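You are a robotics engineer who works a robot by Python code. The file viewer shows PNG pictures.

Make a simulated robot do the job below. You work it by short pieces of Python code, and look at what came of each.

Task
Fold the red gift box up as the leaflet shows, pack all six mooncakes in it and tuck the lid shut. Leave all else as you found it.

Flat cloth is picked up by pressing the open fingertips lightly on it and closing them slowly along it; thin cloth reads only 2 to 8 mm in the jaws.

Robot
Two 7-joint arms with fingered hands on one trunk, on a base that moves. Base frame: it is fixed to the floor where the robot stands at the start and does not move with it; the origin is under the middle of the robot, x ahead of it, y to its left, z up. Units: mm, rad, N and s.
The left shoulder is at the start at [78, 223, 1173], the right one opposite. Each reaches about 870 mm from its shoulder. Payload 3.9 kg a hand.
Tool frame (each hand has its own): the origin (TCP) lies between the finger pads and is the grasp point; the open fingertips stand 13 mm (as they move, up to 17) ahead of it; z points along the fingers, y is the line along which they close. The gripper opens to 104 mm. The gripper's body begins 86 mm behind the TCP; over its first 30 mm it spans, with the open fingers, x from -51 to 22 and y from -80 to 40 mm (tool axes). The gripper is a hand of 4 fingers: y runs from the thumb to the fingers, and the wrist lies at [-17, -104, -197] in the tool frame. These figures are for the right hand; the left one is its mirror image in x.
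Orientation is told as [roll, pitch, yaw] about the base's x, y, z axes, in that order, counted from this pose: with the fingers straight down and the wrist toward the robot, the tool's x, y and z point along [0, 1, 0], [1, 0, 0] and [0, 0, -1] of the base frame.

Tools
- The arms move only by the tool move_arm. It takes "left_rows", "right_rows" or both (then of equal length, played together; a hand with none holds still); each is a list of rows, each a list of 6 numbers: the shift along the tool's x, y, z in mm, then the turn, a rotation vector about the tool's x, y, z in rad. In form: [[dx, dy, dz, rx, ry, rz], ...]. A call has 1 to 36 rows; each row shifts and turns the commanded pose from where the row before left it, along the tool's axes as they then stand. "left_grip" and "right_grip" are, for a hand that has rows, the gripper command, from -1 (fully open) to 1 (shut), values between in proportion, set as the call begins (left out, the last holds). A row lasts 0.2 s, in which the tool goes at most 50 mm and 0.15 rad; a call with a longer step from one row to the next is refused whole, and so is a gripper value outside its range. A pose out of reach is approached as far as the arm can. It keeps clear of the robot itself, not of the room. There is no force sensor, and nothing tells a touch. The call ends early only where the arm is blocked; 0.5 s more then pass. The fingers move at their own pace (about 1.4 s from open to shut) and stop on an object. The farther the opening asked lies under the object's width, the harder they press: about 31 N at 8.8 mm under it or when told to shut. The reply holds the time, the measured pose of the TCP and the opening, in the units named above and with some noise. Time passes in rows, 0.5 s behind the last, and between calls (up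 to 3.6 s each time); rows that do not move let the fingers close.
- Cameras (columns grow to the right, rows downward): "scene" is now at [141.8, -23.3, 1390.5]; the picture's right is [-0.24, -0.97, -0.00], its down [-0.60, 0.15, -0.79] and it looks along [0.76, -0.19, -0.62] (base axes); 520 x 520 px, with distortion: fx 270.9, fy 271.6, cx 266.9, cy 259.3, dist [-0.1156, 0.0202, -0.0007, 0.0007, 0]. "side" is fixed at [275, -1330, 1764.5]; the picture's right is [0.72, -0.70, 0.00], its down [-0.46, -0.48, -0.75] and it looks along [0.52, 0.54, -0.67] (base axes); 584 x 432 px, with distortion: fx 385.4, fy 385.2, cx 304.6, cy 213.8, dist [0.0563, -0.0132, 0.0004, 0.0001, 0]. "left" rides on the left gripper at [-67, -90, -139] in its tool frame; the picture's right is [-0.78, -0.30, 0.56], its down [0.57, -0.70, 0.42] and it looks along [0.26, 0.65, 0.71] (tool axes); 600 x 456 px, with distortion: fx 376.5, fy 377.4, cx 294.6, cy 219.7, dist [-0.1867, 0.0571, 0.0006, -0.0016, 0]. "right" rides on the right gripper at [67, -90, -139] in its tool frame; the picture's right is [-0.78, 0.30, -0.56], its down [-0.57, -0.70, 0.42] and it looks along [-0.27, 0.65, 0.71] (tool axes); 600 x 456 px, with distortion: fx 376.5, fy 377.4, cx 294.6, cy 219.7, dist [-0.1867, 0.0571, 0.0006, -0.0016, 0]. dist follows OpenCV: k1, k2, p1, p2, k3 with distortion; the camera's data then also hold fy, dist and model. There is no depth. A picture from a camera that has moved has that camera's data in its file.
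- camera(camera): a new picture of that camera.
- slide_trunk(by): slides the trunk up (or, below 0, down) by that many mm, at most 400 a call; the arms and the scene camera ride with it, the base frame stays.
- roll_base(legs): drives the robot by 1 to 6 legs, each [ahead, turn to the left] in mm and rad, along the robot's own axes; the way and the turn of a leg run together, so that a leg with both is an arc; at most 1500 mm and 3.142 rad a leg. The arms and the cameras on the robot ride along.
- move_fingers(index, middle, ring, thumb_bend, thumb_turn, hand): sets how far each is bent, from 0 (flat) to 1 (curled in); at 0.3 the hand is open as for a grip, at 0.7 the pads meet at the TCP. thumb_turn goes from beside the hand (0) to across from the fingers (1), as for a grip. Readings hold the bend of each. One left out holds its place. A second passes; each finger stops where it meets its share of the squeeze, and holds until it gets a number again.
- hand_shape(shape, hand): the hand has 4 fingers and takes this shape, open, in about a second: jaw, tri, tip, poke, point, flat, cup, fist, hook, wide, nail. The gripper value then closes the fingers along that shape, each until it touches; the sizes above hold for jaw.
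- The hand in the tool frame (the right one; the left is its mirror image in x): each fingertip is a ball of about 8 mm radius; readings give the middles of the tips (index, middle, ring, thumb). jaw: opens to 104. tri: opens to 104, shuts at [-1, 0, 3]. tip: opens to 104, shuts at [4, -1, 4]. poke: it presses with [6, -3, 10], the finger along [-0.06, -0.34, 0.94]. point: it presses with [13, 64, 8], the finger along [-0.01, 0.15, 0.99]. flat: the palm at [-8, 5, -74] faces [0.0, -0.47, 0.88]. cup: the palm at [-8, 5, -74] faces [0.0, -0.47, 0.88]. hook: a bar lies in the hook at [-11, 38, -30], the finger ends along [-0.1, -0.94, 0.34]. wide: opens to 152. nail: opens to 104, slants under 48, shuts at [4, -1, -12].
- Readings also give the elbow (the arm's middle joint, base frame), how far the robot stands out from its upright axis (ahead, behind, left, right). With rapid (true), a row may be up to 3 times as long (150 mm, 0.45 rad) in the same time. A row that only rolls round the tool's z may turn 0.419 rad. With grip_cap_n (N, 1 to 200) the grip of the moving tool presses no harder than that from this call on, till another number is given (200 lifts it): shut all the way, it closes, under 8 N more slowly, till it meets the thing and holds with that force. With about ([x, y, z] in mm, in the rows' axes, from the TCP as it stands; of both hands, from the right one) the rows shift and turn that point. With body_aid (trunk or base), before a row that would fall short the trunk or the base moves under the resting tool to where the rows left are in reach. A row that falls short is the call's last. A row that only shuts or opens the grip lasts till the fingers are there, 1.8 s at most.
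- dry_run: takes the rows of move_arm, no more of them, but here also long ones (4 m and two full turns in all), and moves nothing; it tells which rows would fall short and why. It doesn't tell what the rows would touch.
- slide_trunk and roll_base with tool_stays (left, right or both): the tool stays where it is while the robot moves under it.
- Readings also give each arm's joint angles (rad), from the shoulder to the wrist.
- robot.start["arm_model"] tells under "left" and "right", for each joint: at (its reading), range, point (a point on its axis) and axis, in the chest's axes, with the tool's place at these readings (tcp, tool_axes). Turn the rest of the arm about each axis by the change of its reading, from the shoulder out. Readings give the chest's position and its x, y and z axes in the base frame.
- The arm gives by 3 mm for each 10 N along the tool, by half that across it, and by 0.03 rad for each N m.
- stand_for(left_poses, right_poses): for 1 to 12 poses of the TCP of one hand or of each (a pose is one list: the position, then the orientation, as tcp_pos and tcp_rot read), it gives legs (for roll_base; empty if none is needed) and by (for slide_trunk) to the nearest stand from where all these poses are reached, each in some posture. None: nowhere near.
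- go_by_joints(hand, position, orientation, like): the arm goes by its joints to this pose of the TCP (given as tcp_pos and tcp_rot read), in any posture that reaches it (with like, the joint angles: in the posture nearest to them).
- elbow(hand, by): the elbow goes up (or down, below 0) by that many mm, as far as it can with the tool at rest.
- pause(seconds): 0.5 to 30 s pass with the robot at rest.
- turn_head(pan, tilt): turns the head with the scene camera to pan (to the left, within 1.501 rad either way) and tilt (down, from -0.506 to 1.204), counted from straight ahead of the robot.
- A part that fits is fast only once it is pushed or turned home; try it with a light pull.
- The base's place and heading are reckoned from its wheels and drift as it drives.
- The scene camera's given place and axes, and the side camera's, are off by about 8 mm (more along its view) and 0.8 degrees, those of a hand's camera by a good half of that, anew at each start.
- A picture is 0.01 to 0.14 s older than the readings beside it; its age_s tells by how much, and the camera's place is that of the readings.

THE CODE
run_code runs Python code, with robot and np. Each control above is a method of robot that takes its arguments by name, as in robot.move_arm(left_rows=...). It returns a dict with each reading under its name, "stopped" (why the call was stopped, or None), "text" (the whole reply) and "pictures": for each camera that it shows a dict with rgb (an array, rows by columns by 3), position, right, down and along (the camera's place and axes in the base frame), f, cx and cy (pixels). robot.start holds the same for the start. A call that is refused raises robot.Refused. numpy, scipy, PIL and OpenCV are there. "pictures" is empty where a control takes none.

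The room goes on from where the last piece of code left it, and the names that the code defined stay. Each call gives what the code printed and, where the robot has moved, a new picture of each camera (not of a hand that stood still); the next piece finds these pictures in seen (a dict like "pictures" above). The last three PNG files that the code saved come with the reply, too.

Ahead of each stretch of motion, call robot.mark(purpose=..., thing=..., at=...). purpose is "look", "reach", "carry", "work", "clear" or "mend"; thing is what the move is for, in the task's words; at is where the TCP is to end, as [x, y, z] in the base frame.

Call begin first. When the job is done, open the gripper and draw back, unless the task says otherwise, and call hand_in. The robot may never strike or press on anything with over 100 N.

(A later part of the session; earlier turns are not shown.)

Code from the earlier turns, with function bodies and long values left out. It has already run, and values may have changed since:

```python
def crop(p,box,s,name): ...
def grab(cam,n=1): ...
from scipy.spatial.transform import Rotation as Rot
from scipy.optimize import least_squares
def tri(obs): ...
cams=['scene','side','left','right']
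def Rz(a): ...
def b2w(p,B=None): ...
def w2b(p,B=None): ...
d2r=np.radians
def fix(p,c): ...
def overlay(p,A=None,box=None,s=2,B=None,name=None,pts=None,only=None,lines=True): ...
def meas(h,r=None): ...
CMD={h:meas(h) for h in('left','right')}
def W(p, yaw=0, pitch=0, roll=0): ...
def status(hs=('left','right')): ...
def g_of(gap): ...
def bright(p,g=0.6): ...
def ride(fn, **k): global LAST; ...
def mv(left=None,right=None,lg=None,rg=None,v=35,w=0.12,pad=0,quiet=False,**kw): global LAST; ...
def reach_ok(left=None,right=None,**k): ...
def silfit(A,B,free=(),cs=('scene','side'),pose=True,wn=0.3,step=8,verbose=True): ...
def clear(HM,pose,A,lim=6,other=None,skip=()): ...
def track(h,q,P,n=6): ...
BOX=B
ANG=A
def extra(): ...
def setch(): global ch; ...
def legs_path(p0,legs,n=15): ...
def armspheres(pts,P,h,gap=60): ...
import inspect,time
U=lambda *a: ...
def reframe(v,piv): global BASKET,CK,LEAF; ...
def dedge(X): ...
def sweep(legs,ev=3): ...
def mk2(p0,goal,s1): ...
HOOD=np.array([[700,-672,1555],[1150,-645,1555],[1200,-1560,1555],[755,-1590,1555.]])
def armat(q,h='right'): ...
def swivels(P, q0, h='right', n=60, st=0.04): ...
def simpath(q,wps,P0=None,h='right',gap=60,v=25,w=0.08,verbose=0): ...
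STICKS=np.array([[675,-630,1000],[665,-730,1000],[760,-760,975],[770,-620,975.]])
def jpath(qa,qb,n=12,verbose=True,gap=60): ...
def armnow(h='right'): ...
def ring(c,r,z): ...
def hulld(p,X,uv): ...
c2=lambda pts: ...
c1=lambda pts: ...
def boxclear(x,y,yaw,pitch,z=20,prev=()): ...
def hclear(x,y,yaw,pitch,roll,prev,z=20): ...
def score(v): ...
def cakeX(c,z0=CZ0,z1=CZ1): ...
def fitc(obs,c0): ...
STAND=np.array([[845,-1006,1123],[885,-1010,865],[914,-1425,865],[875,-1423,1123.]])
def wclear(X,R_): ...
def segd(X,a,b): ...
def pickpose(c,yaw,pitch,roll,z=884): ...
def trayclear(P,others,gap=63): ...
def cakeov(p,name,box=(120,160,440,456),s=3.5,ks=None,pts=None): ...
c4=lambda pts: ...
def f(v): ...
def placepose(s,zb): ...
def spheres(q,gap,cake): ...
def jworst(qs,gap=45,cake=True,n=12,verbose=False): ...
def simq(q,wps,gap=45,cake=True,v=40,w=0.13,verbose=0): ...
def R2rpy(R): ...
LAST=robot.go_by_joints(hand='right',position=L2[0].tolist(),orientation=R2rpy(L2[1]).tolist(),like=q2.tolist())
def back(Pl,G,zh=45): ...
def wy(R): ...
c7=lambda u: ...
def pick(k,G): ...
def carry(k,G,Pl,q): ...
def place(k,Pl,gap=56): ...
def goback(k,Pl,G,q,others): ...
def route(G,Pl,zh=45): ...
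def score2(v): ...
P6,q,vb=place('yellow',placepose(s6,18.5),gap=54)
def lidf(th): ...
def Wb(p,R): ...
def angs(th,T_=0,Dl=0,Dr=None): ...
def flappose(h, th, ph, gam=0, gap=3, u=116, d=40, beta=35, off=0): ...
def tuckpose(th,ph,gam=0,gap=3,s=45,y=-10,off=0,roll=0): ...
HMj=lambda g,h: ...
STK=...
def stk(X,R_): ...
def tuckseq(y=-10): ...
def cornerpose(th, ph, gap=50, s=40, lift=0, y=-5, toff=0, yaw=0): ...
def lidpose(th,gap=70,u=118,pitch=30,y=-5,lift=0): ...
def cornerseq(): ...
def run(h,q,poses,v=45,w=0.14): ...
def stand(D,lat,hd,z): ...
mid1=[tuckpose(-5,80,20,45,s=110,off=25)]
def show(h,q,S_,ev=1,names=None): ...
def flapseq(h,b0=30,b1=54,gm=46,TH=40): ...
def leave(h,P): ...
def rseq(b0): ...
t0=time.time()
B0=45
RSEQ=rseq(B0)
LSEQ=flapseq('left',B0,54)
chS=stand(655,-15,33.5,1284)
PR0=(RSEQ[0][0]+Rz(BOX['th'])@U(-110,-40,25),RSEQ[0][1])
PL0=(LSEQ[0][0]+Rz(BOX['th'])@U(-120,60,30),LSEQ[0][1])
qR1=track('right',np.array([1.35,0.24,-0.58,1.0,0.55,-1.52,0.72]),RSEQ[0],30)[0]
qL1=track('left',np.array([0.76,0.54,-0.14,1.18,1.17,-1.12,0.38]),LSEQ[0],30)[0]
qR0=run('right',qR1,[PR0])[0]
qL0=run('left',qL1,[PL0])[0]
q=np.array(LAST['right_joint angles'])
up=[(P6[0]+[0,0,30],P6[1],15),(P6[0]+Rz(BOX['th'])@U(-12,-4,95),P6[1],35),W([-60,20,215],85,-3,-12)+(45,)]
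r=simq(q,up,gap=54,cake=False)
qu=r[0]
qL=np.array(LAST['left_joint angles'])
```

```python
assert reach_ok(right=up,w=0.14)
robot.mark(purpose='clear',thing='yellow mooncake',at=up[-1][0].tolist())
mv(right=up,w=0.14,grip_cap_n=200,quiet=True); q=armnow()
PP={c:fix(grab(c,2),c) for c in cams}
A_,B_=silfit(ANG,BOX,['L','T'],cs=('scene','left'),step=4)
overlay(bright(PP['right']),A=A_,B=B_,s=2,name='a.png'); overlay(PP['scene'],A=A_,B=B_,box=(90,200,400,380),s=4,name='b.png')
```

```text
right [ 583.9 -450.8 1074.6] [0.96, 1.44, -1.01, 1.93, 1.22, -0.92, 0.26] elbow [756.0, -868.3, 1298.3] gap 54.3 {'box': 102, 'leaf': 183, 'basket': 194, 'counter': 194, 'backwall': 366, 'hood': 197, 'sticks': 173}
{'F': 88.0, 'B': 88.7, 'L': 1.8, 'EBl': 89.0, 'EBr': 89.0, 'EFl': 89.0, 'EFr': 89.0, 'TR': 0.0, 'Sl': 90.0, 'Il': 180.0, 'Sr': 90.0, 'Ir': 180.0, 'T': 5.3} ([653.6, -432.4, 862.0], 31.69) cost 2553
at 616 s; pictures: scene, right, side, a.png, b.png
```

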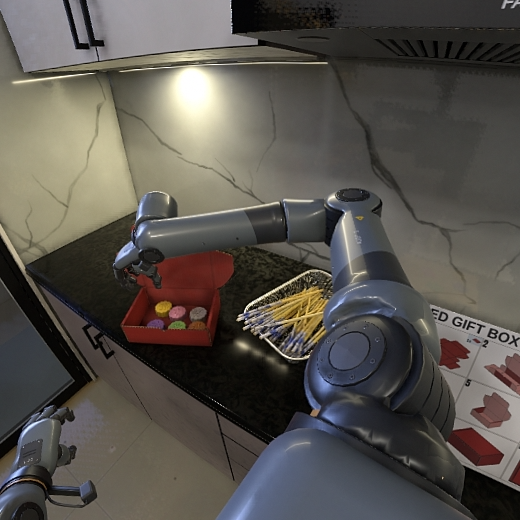

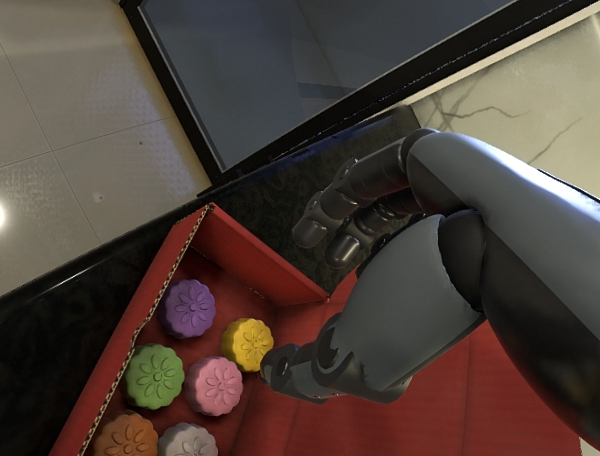

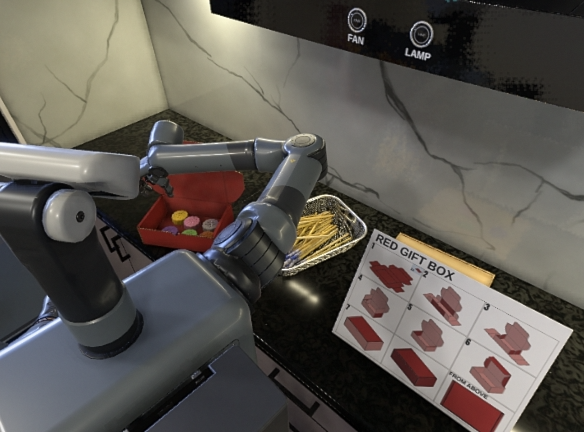

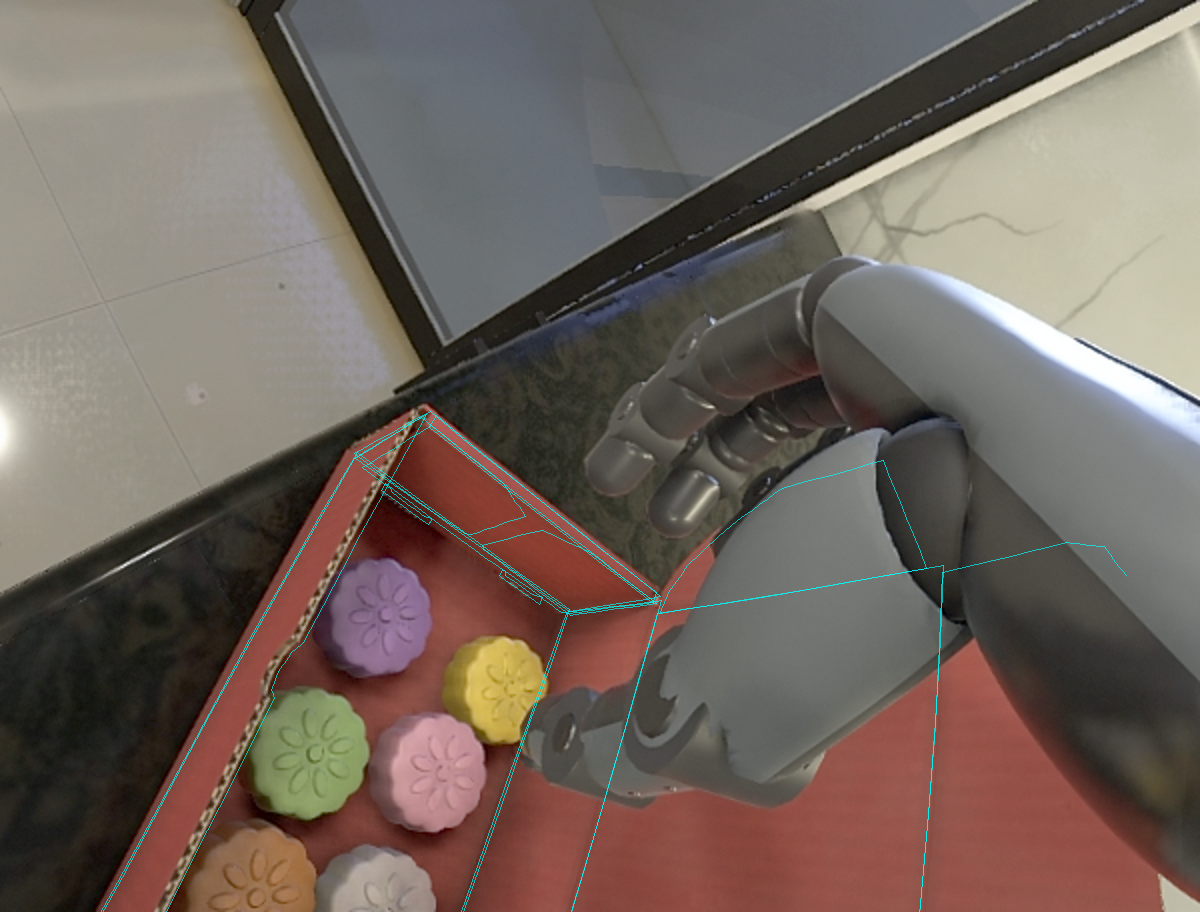

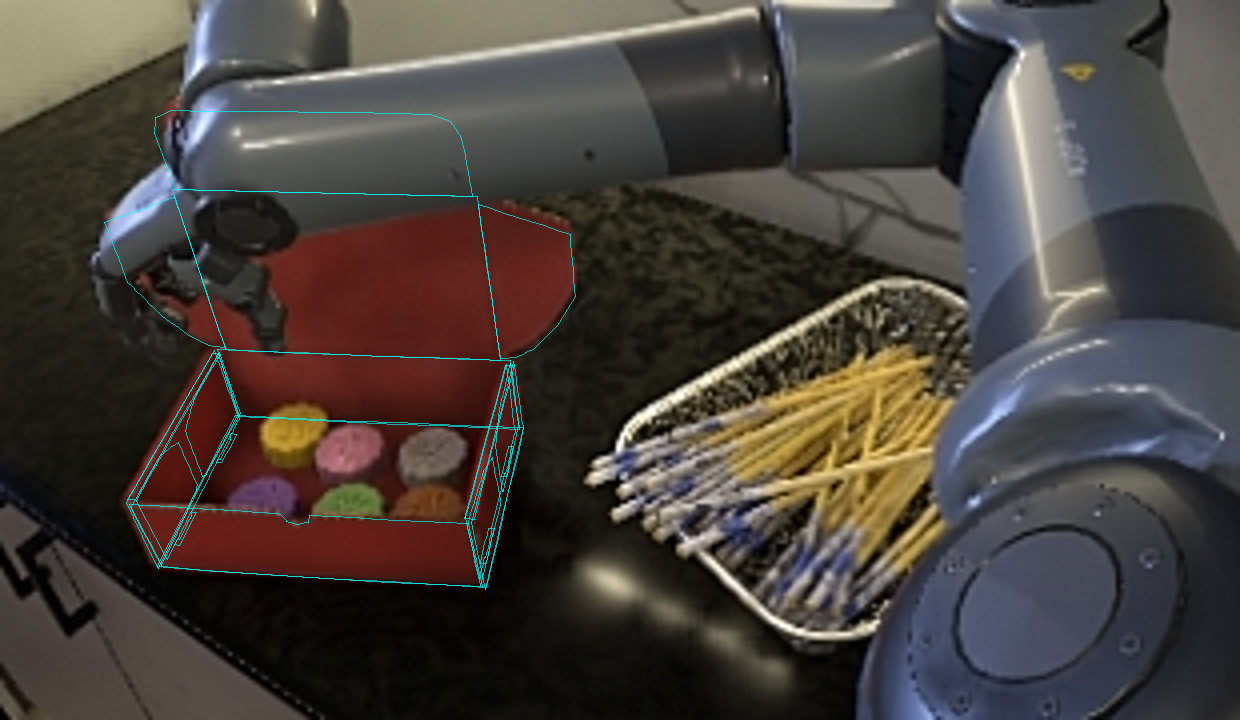

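```python
PPK=dict(PP)
def gbj(h,qt):
    global LAST
    setch(); P=armat(qt,h)[0]
    LAST=robot.go_by_joints(hand=h,position=P[0].tolist(),orientation=R2rpy(P[1]).tolist(),like=[float(x) for x in qt]); CMD[h]=P; print(LAST['stopped'],LAST['clock']); return armnow(h)
robot.mark(purpose='reach',thing='left dust flap',at=PL0[0].tolist())
gbj('left',qL0)
robot.mark(purpose='reach',thing='tuck of the lid',at=PR0[0].tolist())
gbj('right',qR0)
g=(chS[0][0],chS[0][1],d2r(33.5)); p0=LAST['robot x, y, heading']
def mk3(s1):
    f=lambda v:(lambda e:[e[0]-g[0],e[1]-g[1]])(legs_path(p0,[(s1,v[0]),(v[1],g[2]-p0[2]-v[0])],8)[-1])
    v=least_squares(f,[0.7,-120]).x; return [(float(s1),float(v[0])),(float(v[1]),float(g[2]-p0[2]-v[0]))]
for s1 in(330,400,470,540): print(np.round(mk3(s1),2).tolist())
legs=mk3(470); sweep(legs)
```

```text
None 620.8
left [   5.6 -434.5 1079.9] [0.35, 0.73, 0.07, 1.72, 1.3, -1.26, 0.49] elbow [-138.7, -861.4, 1095.3] gap 42.6 {'box': 508, 'leaf': 715, 'basket': 675, 'counter': 520, 'backwall': 1080, 'hood': 664, 'sticks': 671}
None 622.8
right [ 328.  -432.4 1218.7] [1.24, 0.64, -0.76, 1.73, 0.84, -1.74, 1.06] elbow [588.5, -715.0, 1252.8] gap 54.3 {'box': 258, 'leaf': 317, 'basket': 260, 'counter': 332, 'backwall': 518, 'hood': 262, 'sticks': 211}
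[[330.0, 1.15], [-2.33, -2.11]]
[[400.0, 0.89], [-103.05, -1.85]]
[[470.0, 0.6], [-204.98, -1.56]]
[[540.0, 0.26], [-309.45, -1.22]]
268 -1066 88.4 base 22 L 508 R {'box': 258, 'leaf': 317, 'basket': 260, 'counter': 332, 'backwall': 511}
265 -972 95.2 base 37 L 585 R {'box': 212, 'leaf': 375, 'basket': 288, 'counter': 332, 'backwall': 549}
251 -879 102.1 base 17 L 610 R {'box': 200, 'leaf': 448, 'basket': 343, 'counter': 332, 'backwall': 602}
225 -789 109.0 base 13 L 628 R {'box': 224, 'leaf': 543, 'basket': 401, 'counter': 343, 'backwall': 671}
190 -702 115.8 base 23 L 651 R {'box': 302, 'leaf': 650, 'basket': 453, 'counter': 370, 'backwall': 740}
144 -620 122.7 base 49 L 681 R {'box': 369, 'leaf': 762, 'basket': 526, 'counter': 417, 'backwall': 801}
160 -657 104.9 base 82 L 671 R {'box': 260, 'leaf': 657, 'basket': 454, 'counter': 350, 'backwall': 696}
164 -698 87.0 base 94 L 576 R {'box': 144, 'leaf': 562, 'basket': 378, 'counter': 332, 'backwall': 580}
156 -738 69.2 base 54 L 392 R {'box': 150, 'leaf': 487, 'basket': 284, 'counter': 332, 'backwall': 510}
136 -773 51.3 base 55 L 246 R {'box': 71, 'leaf': 361, 'basket': 256, 'counter': 332, 'backwall': 493}
105 -801 33.5 base 99 L 116 R {'box': 75, 'leaf': 269, 'basket': 259, 'counter': 332, 'backwall': 416}
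at 623 s; pictures: scene, right, left, side
```

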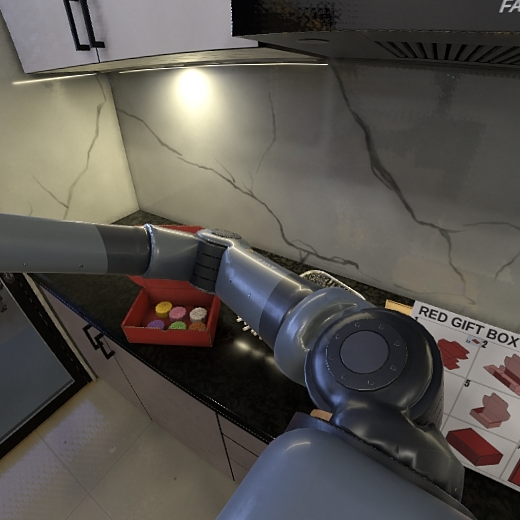

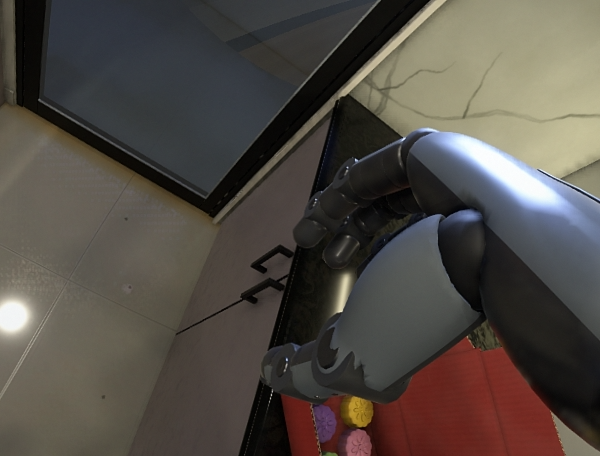

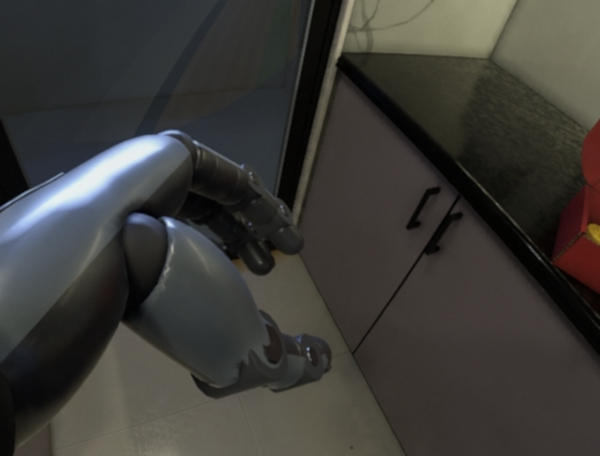

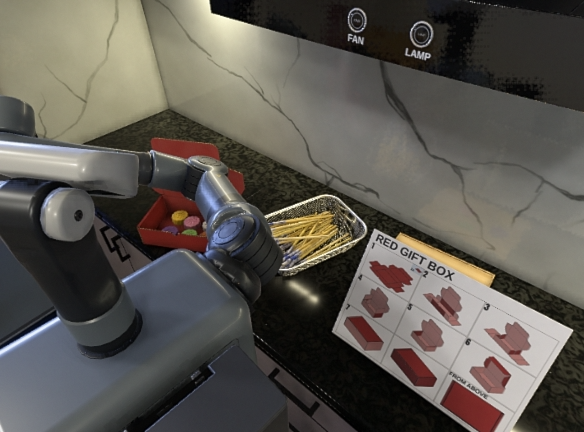

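```python
robot.mark(purpose='reach',thing='tuck of the lid',at=PR0[0].tolist())
ride(robot.roll_base,legs=[list(l) for l in legs]); extra()
LAST=robot.turn_head(pan=0.0,tilt=0.62)
PP={c:fix(grab(c,2),c) for c in cams}
overlay(PP['scene'],s=2,name='a.png'); overlay(bright(PP['left']),s=2,name='b.png'); overlay(bright(PP['right']),s=2,name='c.png')
```

```text
None [102.9, -808.6, 0.581] [101.3, -805.0, 1285.1]
['clock: 630.1', 'cut short: leg 2']
at 632 s; pictures: scene, right, left, side, a.png, b.png, c.png
```

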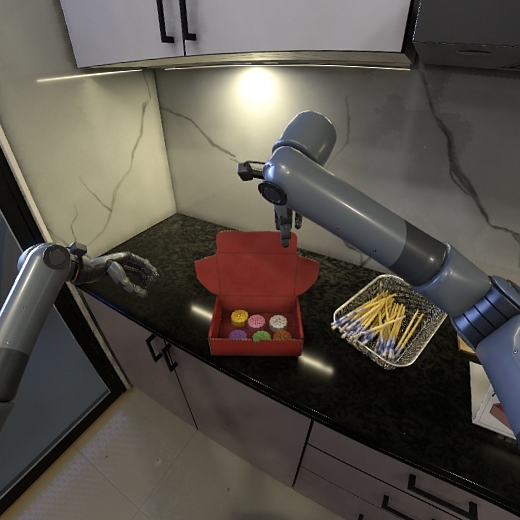

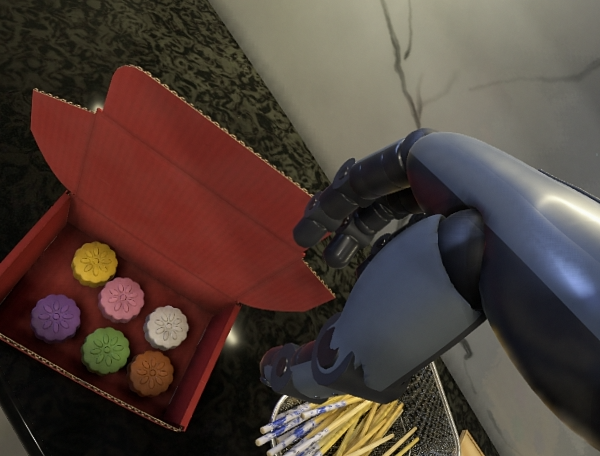

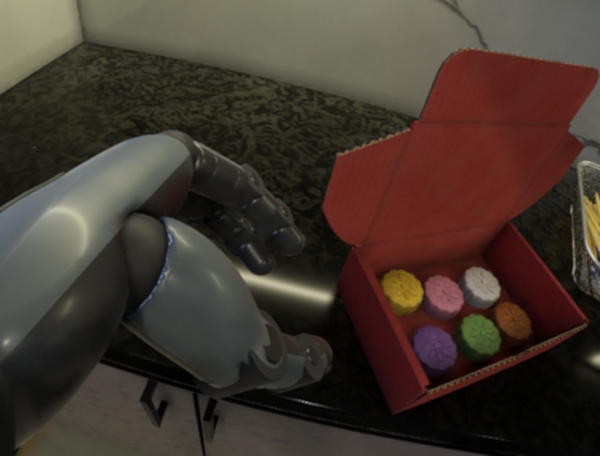

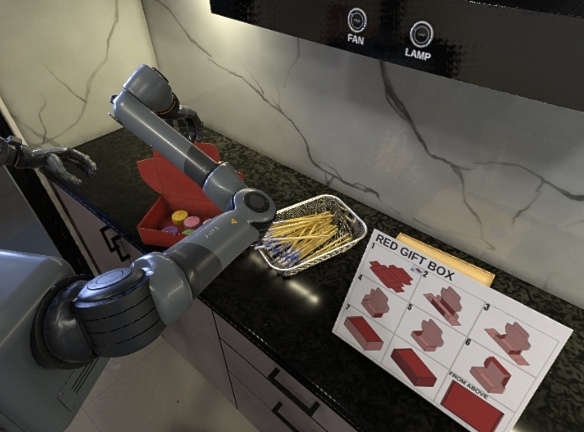

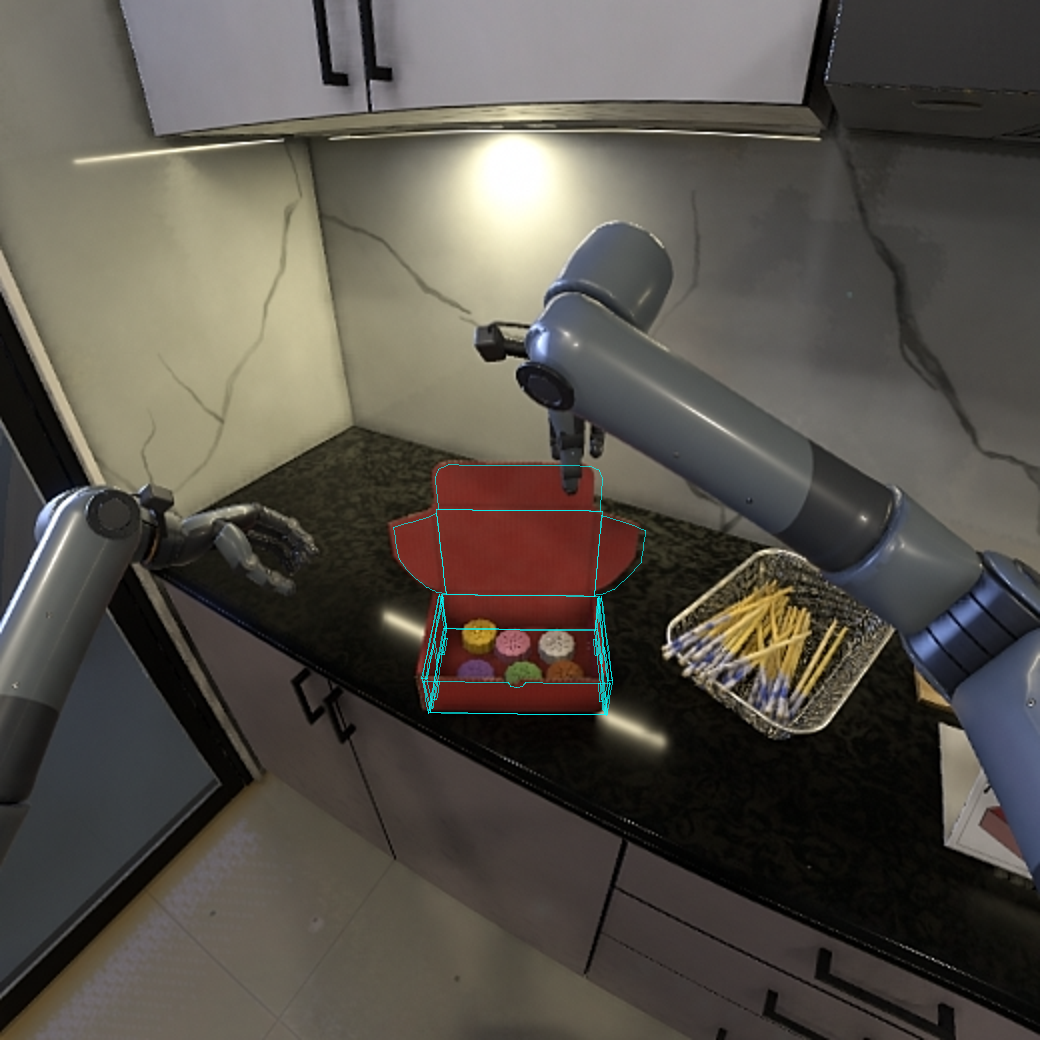

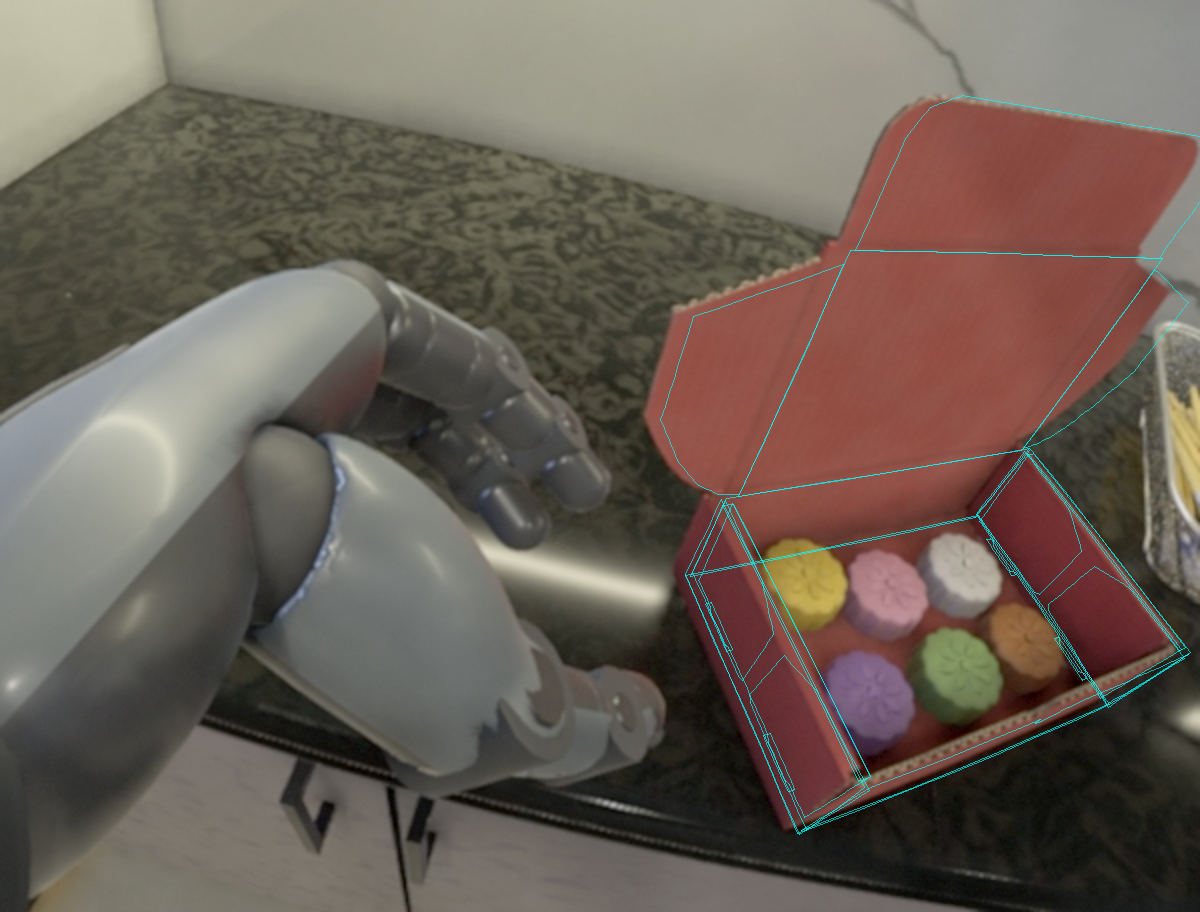

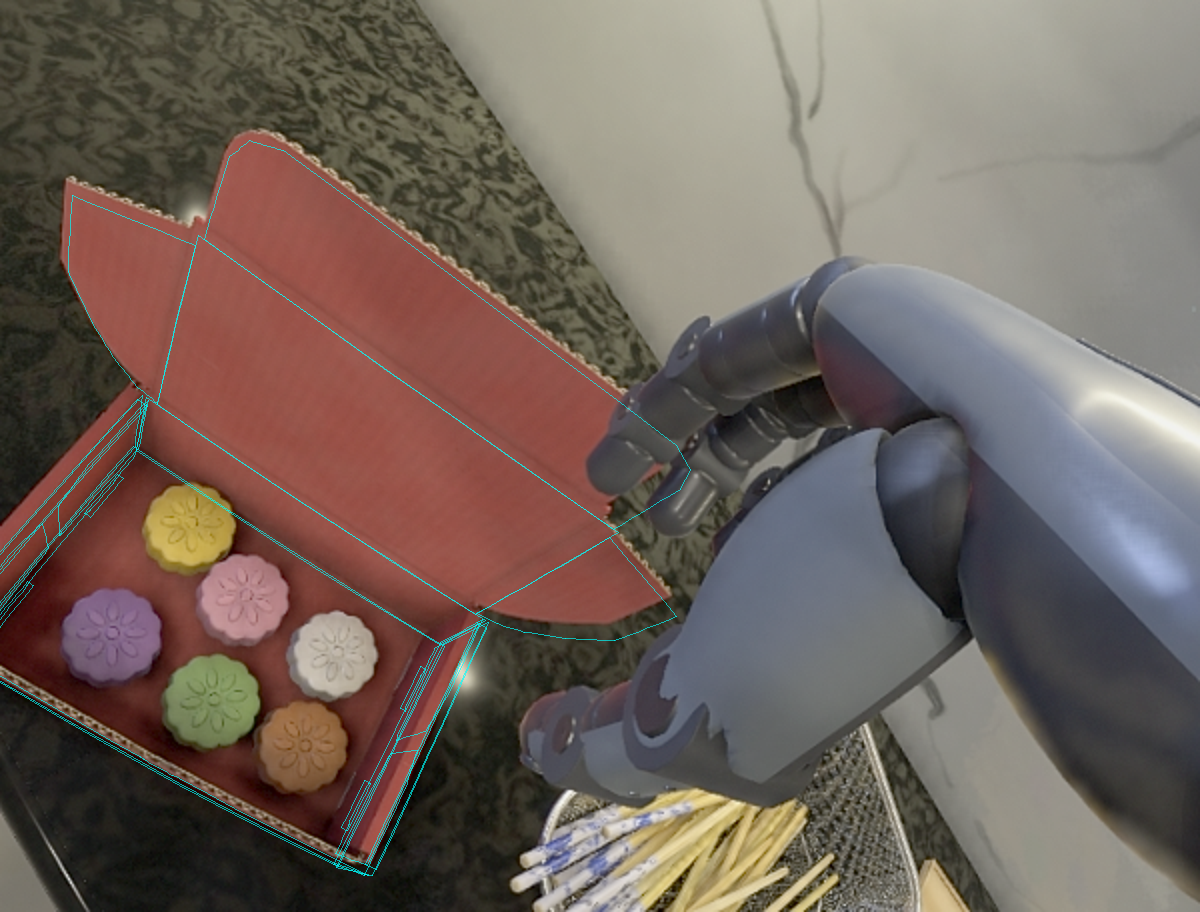

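```python
A_,B_=silfit(ANG,BOX,['L'],cs=('scene','left','right'),step=5)
old=dict(BOX); dv=B_['c']-BOX['c']; reframe(U(dv[0],dv[1],B_['th']-BOX['th']),BOX['c'].copy())
f_=lambda X:(X-old['c'])@Rz(BOX['th']-old['th']).T+BOX['c']
STK=f_(STK); STICKS=f_(STICKS); HOOD=f_(HOOD); STAND=f_(STAND)
pl,pr=PP['left'],PP['right']
H2=lambda x,y:U(x/2-0.25,y/2-0.25)
for nm,a,b in(('flap L top outer',(673,309),(68,178)),('flap L low outer',(645,412),(61,257)),('tuck crease L',(826,241),(195,217)),('tuck crease R',(1141,247),(611,513)),('flap R top outer',(1168,289),(670,596)),('front right top',(1176,647),(365,861))):
    X,r=tri([(pl,H2(*a)),(pr,H2(*b))]); print(nm,w2b(X).round(1),r)
overlay(bright(pl),A=A_,box=(300,30,600,440),s=3,name='a.png'); overlay(bright(pr),A=A_,box=(0,50,380,456),s=3,name='b.png')
crop(pr,(230,370,430,456),6,'c.png')
```

```text
{'F': 88.0, 'B': 88.7, 'L': -0.2, 'EBl': 89.0, 'EBr': 89.0, 'EFl': 89.0, 'EFr': 89.0, 'TR': 0.0, 'Sl': 90.0, 'Il': 180.0, 'Sr': 90.0, 'Ir': 180.0} ([649.7, -427.9, 862.0], 33.45) cost 10486
flap L top outer [ 86.6 176.2 197.1] [array([-0.2, -0.6]), array([-0.2,  0.5])]
flap L low outer [ 83.1 176.1 141.6] [array([0. , 0.1]), array([ 0. , -0.1])]
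tuck crease L [ 88.2 112.8 226.8] [array([0.1, 0.2]), array([ 0.1, -0.2])]
tuck crease R [  87.  -113.7  226.9] [array([0.6, 1.2]), array([ 0.5, -1.5])]
flap R top outer [  86.3 -176.4  196.7] [array([0.7, 1.3]), array([ 0.5, -1.7])]
front right top [ -81.2 -121.2   71.7] [array([0.2, 0.3]), array([ 0.1, -0.3])]
at 632 s; pictures: a.png, b.png, c.png
```

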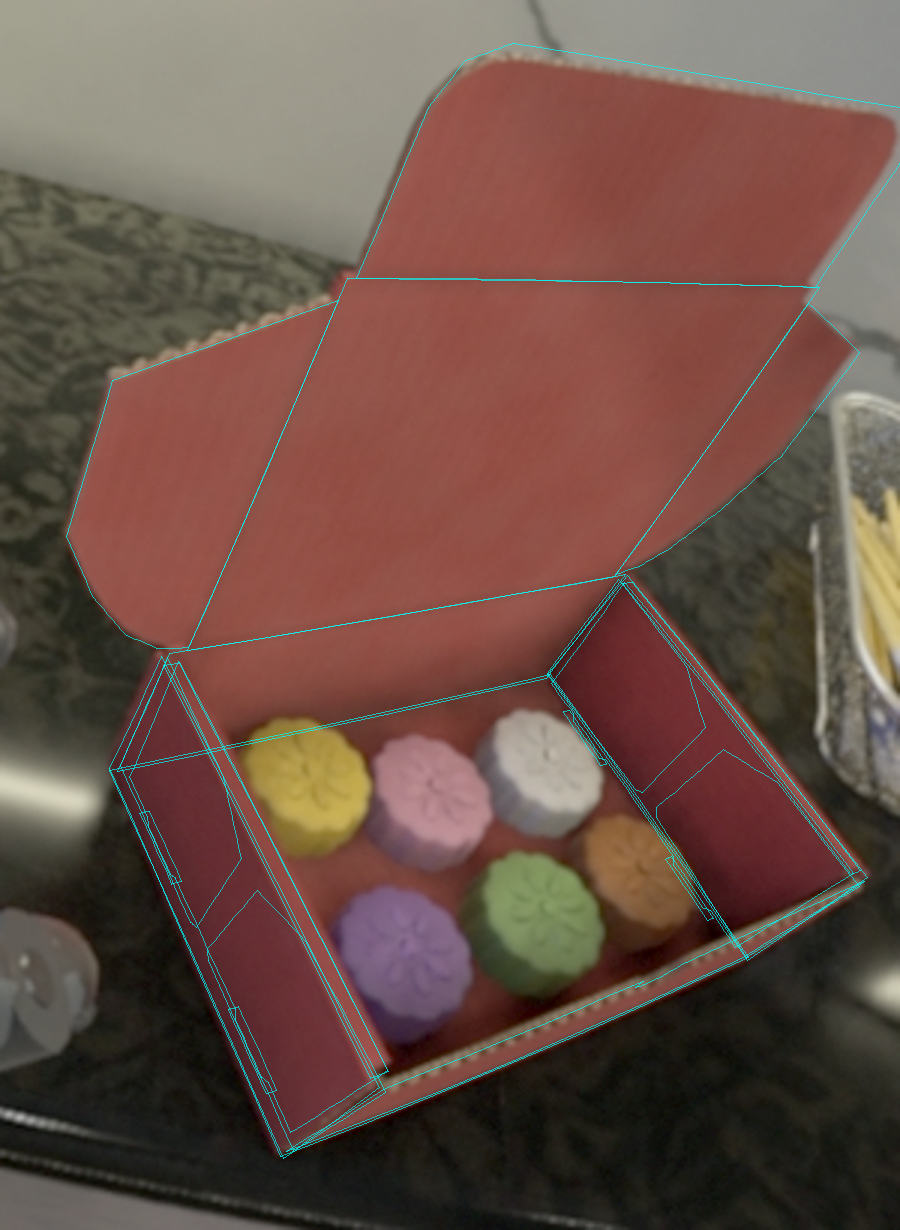

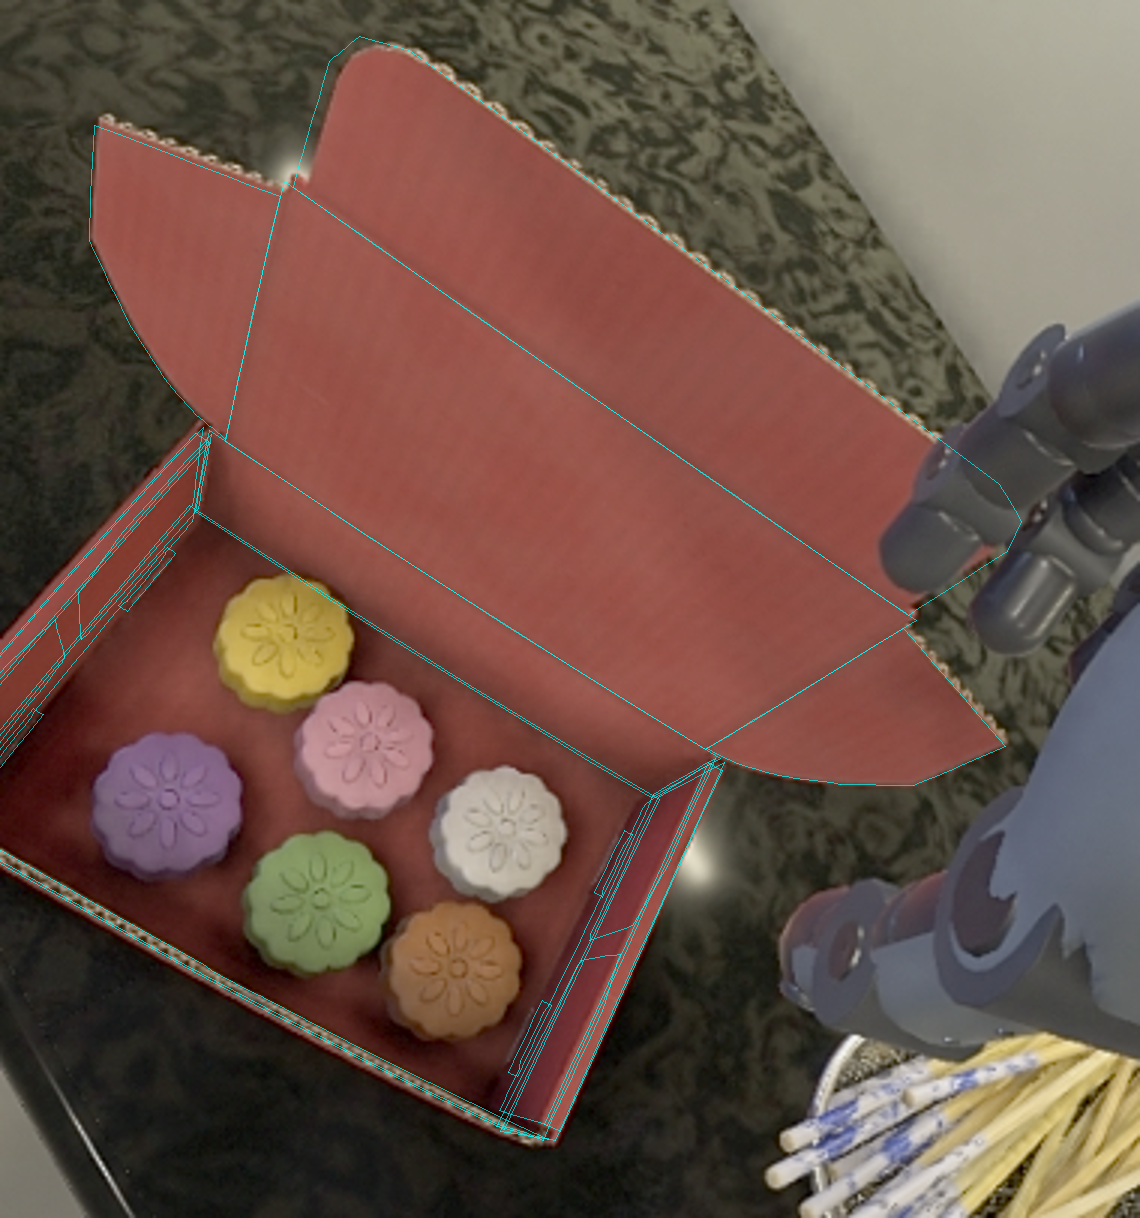

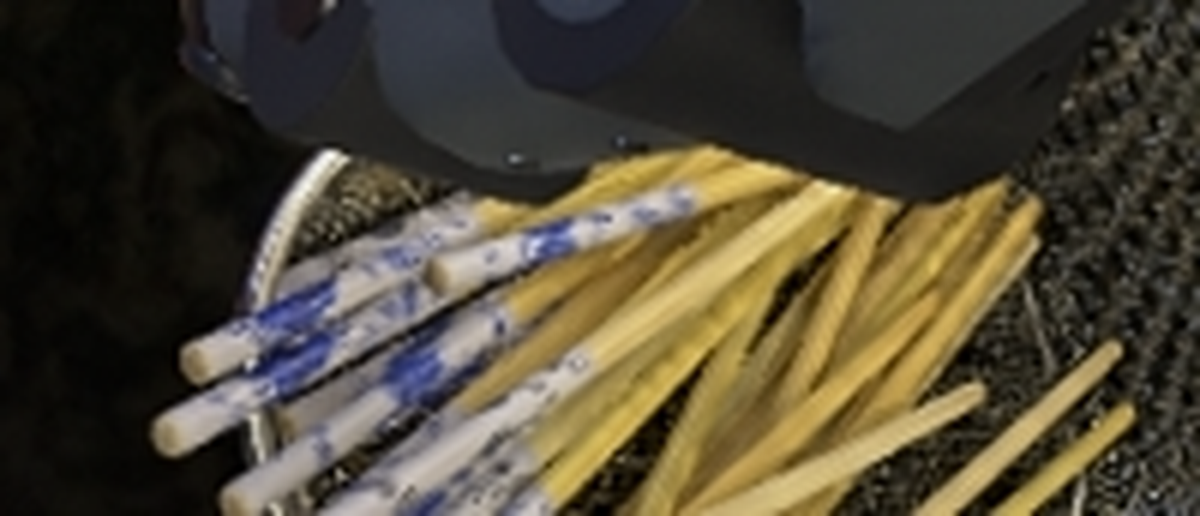

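```python
ANG['L']=-1.2
for h in CMD:
    pm,Rm=meas(h); print(h,pm-CMD[h][0],np.degrees(Rot.from_matrix(Rm@CMD[h][1].T).as_rotvec())); CMD[h]=((pm+CMD[h][0])/2,CMD[h][1])
setch(); qR=np.array(LAST['right_joint angles']); qL=np.array(LAST['left_joint angles'])
RSEQ=rseq(B0); LSEQ=flapseq('left',B0,54)
show('right',qR,RSEQ,2); print(); show('left',qL,LSEQ,2)
```

```text
left [ 0.8 -0.2 -0.4] [-0.1 -0.  -0.1]
right [ 0.1  0.5 -0.5] [-0.2 -0.1 -0.1]
0 [89.0, -10.0, 332.0] [1.48, 0.33, -0.91, 0.96, 0.84, -1.4, 0.84] m 0.36 e 0.0 d 529 elb [-285.0, -218.0, 430.0]
2 [82.0, -10.0, 276.0] [1.3, 0.41, -0.97, 1.23, 0.65, -1.31, 1.01] m 0.7 e 0.0 d 572 elb [-292.0, -258.0, 380.0]
4 [71.0, -10.0, 273.0] [1.16, 0.51, -1.05, 1.48, 0.31, -1.23, 1.23] m 0.78 e 0.0 d 522 elb [-307.0, -297.0, 349.0]
6 [61.0, -10.0, 267.0] [1.05, 0.56, -1.13, 1.57, -0.08, -1.16, 1.46] m 0.85 e 0.0 d 489 elb [-324.0, -318.0, 322.0]
8 [54.0, -10.0, 258.0] [0.96, 0.56, -1.21, 1.53, -0.51, -1.12, 1.72] m 0.89 e 0.0 d 481 elb [-338.0, -325.0, 298.0]
10 [49.0, -10.0, 246.0] [0.92, 0.53, -1.29, 1.38, -0.9, -1.16, 2.01] m 0.85 e 0.0 d 499 elb [-345.0, -319.0, 282.0]
12 [38.0, -10.0, 215.0] [0.89, 0.5, -1.33, 1.33, -0.99, -1.19, 2.09] m 0.81 e 0.0 d 507 elb [-352.0, -315.0, 270.0]
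14 [38.0, -10.0, 203.0] [0.88, 0.48, -1.35, 1.27, -1.03, -1.21, 2.15] m 0.8 e 0.0 d 517 elb [-353.0, -309.0, 266.0]
16 [-2.0, -10.0, 268.0] [0.85, 0.6, -1.22, 1.69, -0.74, -1.23, 1.76] m 0.77 e 0.0 d 439 elb [-360.0, -343.0, 276.0]
18 [84.0, -211.0, 190.0] [0.86, 0.81, -0.6, 1.19, 1.54, -0.85, 0.47] m 0.69 e 0.0 d 459 elb [-366.0, -398.0, 323.0]
20 [82.0, -157.0, 190.0] [0.84, 0.81, -0.72, 1.39, 1.21, -0.74, 0.95] m 1.12 e 0.0 d 559 elb [-371.0, -398.0, 315.0]
22 [76.0, -154.0, 191.0] [0.79, 0.8, -0.75, 1.54, 0.77, -0.85, 1.52] m 0.97 e 0.0 d 525 elb [-380.0, -400.0, 301.0]
24 [66.0, -147.0, 193.0] [0.75, 0.73, -0.77, 1.63, 0.42, -1.07, 1.91] m 0.88 e 0.0 d 497 elb [-382.0, -386.0, 283.0]
26 [58.0, -138.0, 194.0] [0.78, 0.62, -0.82, 1.62, 0.2, -1.35, 2.18] m 0.66 e 0.0 d 490 elb [-370.0, -356.0, 271.0]
28 [44.0, -110.0, 201.0] [0.78, 0.54, -0.75, 1.64, 0.29, -1.47, 2.28] m 0.54 e 0.0 d 490 elb [-364.0, -335.0, 265.0]
30 [45.0, -101.0, 206.0] [0.76, 0.48, -0.67, 1.64, 0.34, -1.48, 2.39] m 0.52 e 0.0 d 493 elb [-366.0, -324.0, 256.0]
32 [47.0, -94.0, 210.0] [0.72, 0.44, -0.61, 1.65, 0.33, -1.44, 2.51] m 0.49 e 0.0 d 490 elb [-374.0, -317.0, 243.0]
34 [16.0, -96.0, 199.0] [0.53, 0.5, -0.66, 1.82, 0.11, -1.27, 2.6] m 0.4 e 0.0 d 444 elb [-420.0, -343.0, 213.0]
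36 [-11.0, -97.0, 181.0] [0.36, 0.54, -0.72, 1.88, -0.18, -1.05, 2.72] m 0.28 e 0.0 d 418 elb [-468.0, -359.0, 191.0]
38 [-34.0, -98.0, 158.0] [0.2, 0.52, -0.73, 1.81, -0.57, -0.8, 2.92] m 0.09 e 0.0 d 417 elb [-514.0, -359.0, 172.0]
39 [-43.0, -98.0, 145.0] [0.06, 0.37, -0.61, 1.73, -0.83, -0.6, 2.94] m 0.06 e 0.0 d 427 elb [-553.0, -324.0, 150.0]
40 [-88.0, -158.0, 157.0] [-0.12, 0.53, -0.53, 1.94, -0.78, -0.55, 2.94] m 0.07 e 0.0 d 379 elb [-606.0, -370.0, 166.0]
42 [-32.0, -5.0, 220.0] [1.32, 0.66, -1.23, 1.67, 0.93, -1.39, 1.31] m 0.4 e 0.0 d 404 elb [-301.0, -320.0, 404.0]
44 [-34.0, -5.0, 180.0] [1.27, 0.64, -1.28, 1.66, 0.86, -1.34, 1.34] m 0.64 e 0.0 d 505 elb [-304.0, -321.0, 387.0]
46 [-34.0, -5.0, 159.0] [1.2, 0.68, -1.39, 1.77, 0.5, -1.27, 1.54] m 0.74 e 0.0 d 472 elb [-315.0, -337.0, 367.0]
48 [-36.0, -5.0, 136.0] [1.14, 0.67, -1.46, 1.77, 0.27, -1.25, 1.66] m 0.74 e 0.0 d 462 elb [-322.0, -341.0, 348.0]
50 [-47.0, -5.0, 110.0] [1.05, 0.65, -1.56, 1.75, -0.09, -1.27, 1.85] m 0.74 e 0.0 d 451 elb [-334.0, -342.0, 320.0]
52 [-71.0, -5.0, 81.0] [0.97, 0.61, -1.66, 1.7, -0.36, -1.34, 2.0] m 0.67 e 0.0 d 450 elb [-346.0, -339.0, 294.0]

0 [84.0, 211.0, 190.0] [0.77, 0.58, -0.15, 1.13, 1.22, -1.11, 0.35] m 0.78 e 0.0 d 522 elb [-364.0, 333.0, 279.0]
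2 [82.0, 157.0, 190.0] [0.69, 0.52, -0.24, 1.34, 0.97, -1.03, 0.71] m 0.92 e 0.0 d 562 elb [-378.0, 321.0, 253.0]
4 [76.0, 154.0, 191.0] [0.62, 0.48, -0.29, 1.5, 0.6, -1.08, 1.15] m 0.88 e 0.0 d 527 elb [-393.0, 313.0, 233.0]
6 [66.0, 147.0, 193.0] [0.57, 0.4, -0.35, 1.59, 0.22, -1.19, 1.51] m 0.8 e 0.0 d 497 elb [-404.0, 294.0, 214.0]
8 [58.0, 138.0, 194.0] [0.58, 0.3, -0.42, 1.58, -0.08, -1.36, 1.8] m 0.65 e 0.0 d 487 elb [-401.0, 265.0, 207.0]
10 [44.0, 110.0, 201.0] [0.61, 0.21, -0.37, 1.59, -0.04, -1.5, 1.91] m 0.51 e 0.0 d 486 elb [-395.0, 237.0, 206.0]
12 [45.0, 101.0, 206.0] [0.62, 0.14, -0.29, 1.59, -0.01, -1.53, 2.02] m 0.47 e 0.0 d 489 elb [-395.0, 220.0, 206.0]
14 [47.0, 94.0, 210.0] [0.6, 0.08, -0.24, 1.6, -0.0, -1.5, 2.13] m 0.48 e 0.0 d 486 elb [-402.0, 207.0, 200.0]
16 [16.0, 96.0, 199.0] [0.37, 0.09, -0.31, 1.79, -0.12, -1.29, 2.15] m 0.5 e 0.0 d 441 elb [-460.0, 219.0, 163.0]
18 [-11.0, 97.0, 181.0] [0.16, 0.11, -0.38, 1.87, -0.26, -1.0, 2.2] m 0.52 e 0.0 d 415 elb [-520.0, 230.0, 142.0]
20 [-34.0, 98.0, 158.0] [-0.02, 0.1, -0.39, 1.83, -0.48, -0.63, 2.3] m 0.5 e 0.0 d 415 elb [-573.0, 227.0, 134.0]
at 632 s; pictures: none, as the robot has not moved
```

```python
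TS=[tuckpose(-2.7,0,0,35,s=92,off=16),tuckpose(-2.7,0,0,35,off=16)]
ARC=[tuckpose(-2.7-3*p/108,p) for p in np.linspace(0,108,16)[1:]]
r=run('right',qR,TS+ARC); print(r[0].round(2),r[1:6]); print(clear(HMj(3,'right'),ARC[-1],angs(-5.7,108),lim=25))
assert reach_ok(right=TS+ARC[:20],v=45,w=0.14)
robot.mark(purpose='reach',thing='tuck of the lid',at=TS[1][0].tolist())
mv(right=[TS[0]+(35,),TS[1]+(22,)],rg=g_of(35),quiet=True); qR=armnow(); status(['right'])
PP={c:fix(grab(c,2),c) for c in cams}
overlay(bright(PP['right']),s=2,name='a.png',only=('L','T','Dl','Dr')); overlay(bright(PP['left']),box=(350,0,600,200),s=4,name='b.png',only=('L','T','Dl','Dr'))
```

```text
[ 1.   0.1 -1.5  0.5 -1.4 -1.6  2.7] (0.32, 0.0, 481, 616, 0.31)
wrist/F -14, camera/F -5, thumbtip/T 0, indextip/T 1, ringtip/T 1, middletip/T 1, index/T 7, thumb/T 10, ring/T 12, middle/T 14, ring_w/F 20, wrist/counter 22, thenar/T 23
right [ 730.4 -386.1 1137.6] [1.39, 0.3, -0.92, 0.97, 0.78, -1.35, 0.86] elbow [530.6, -771.8, 1261.3] gap 34.9 {'box': 16, 'leaf': 357, 'basket': 256, 'counter': 259, 'backwall': 350, 'hood': 230, 'sticks': 248}
right tcp [ 90.3  -9.6 275.6] err [ 0.3  0.4 -0.9] [ 0.1 -0.3  0.1] gap 34.9 tips [[114.7, -0.3, 270.3], [115.0, -20.4, 270.8], [115.3, -41.3, 274.1], [64.5, -9.7, 272.9]] elbow [-289. -221.  399.]
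at 634 s; pictures: scene, right, side, a.png, b.png
```

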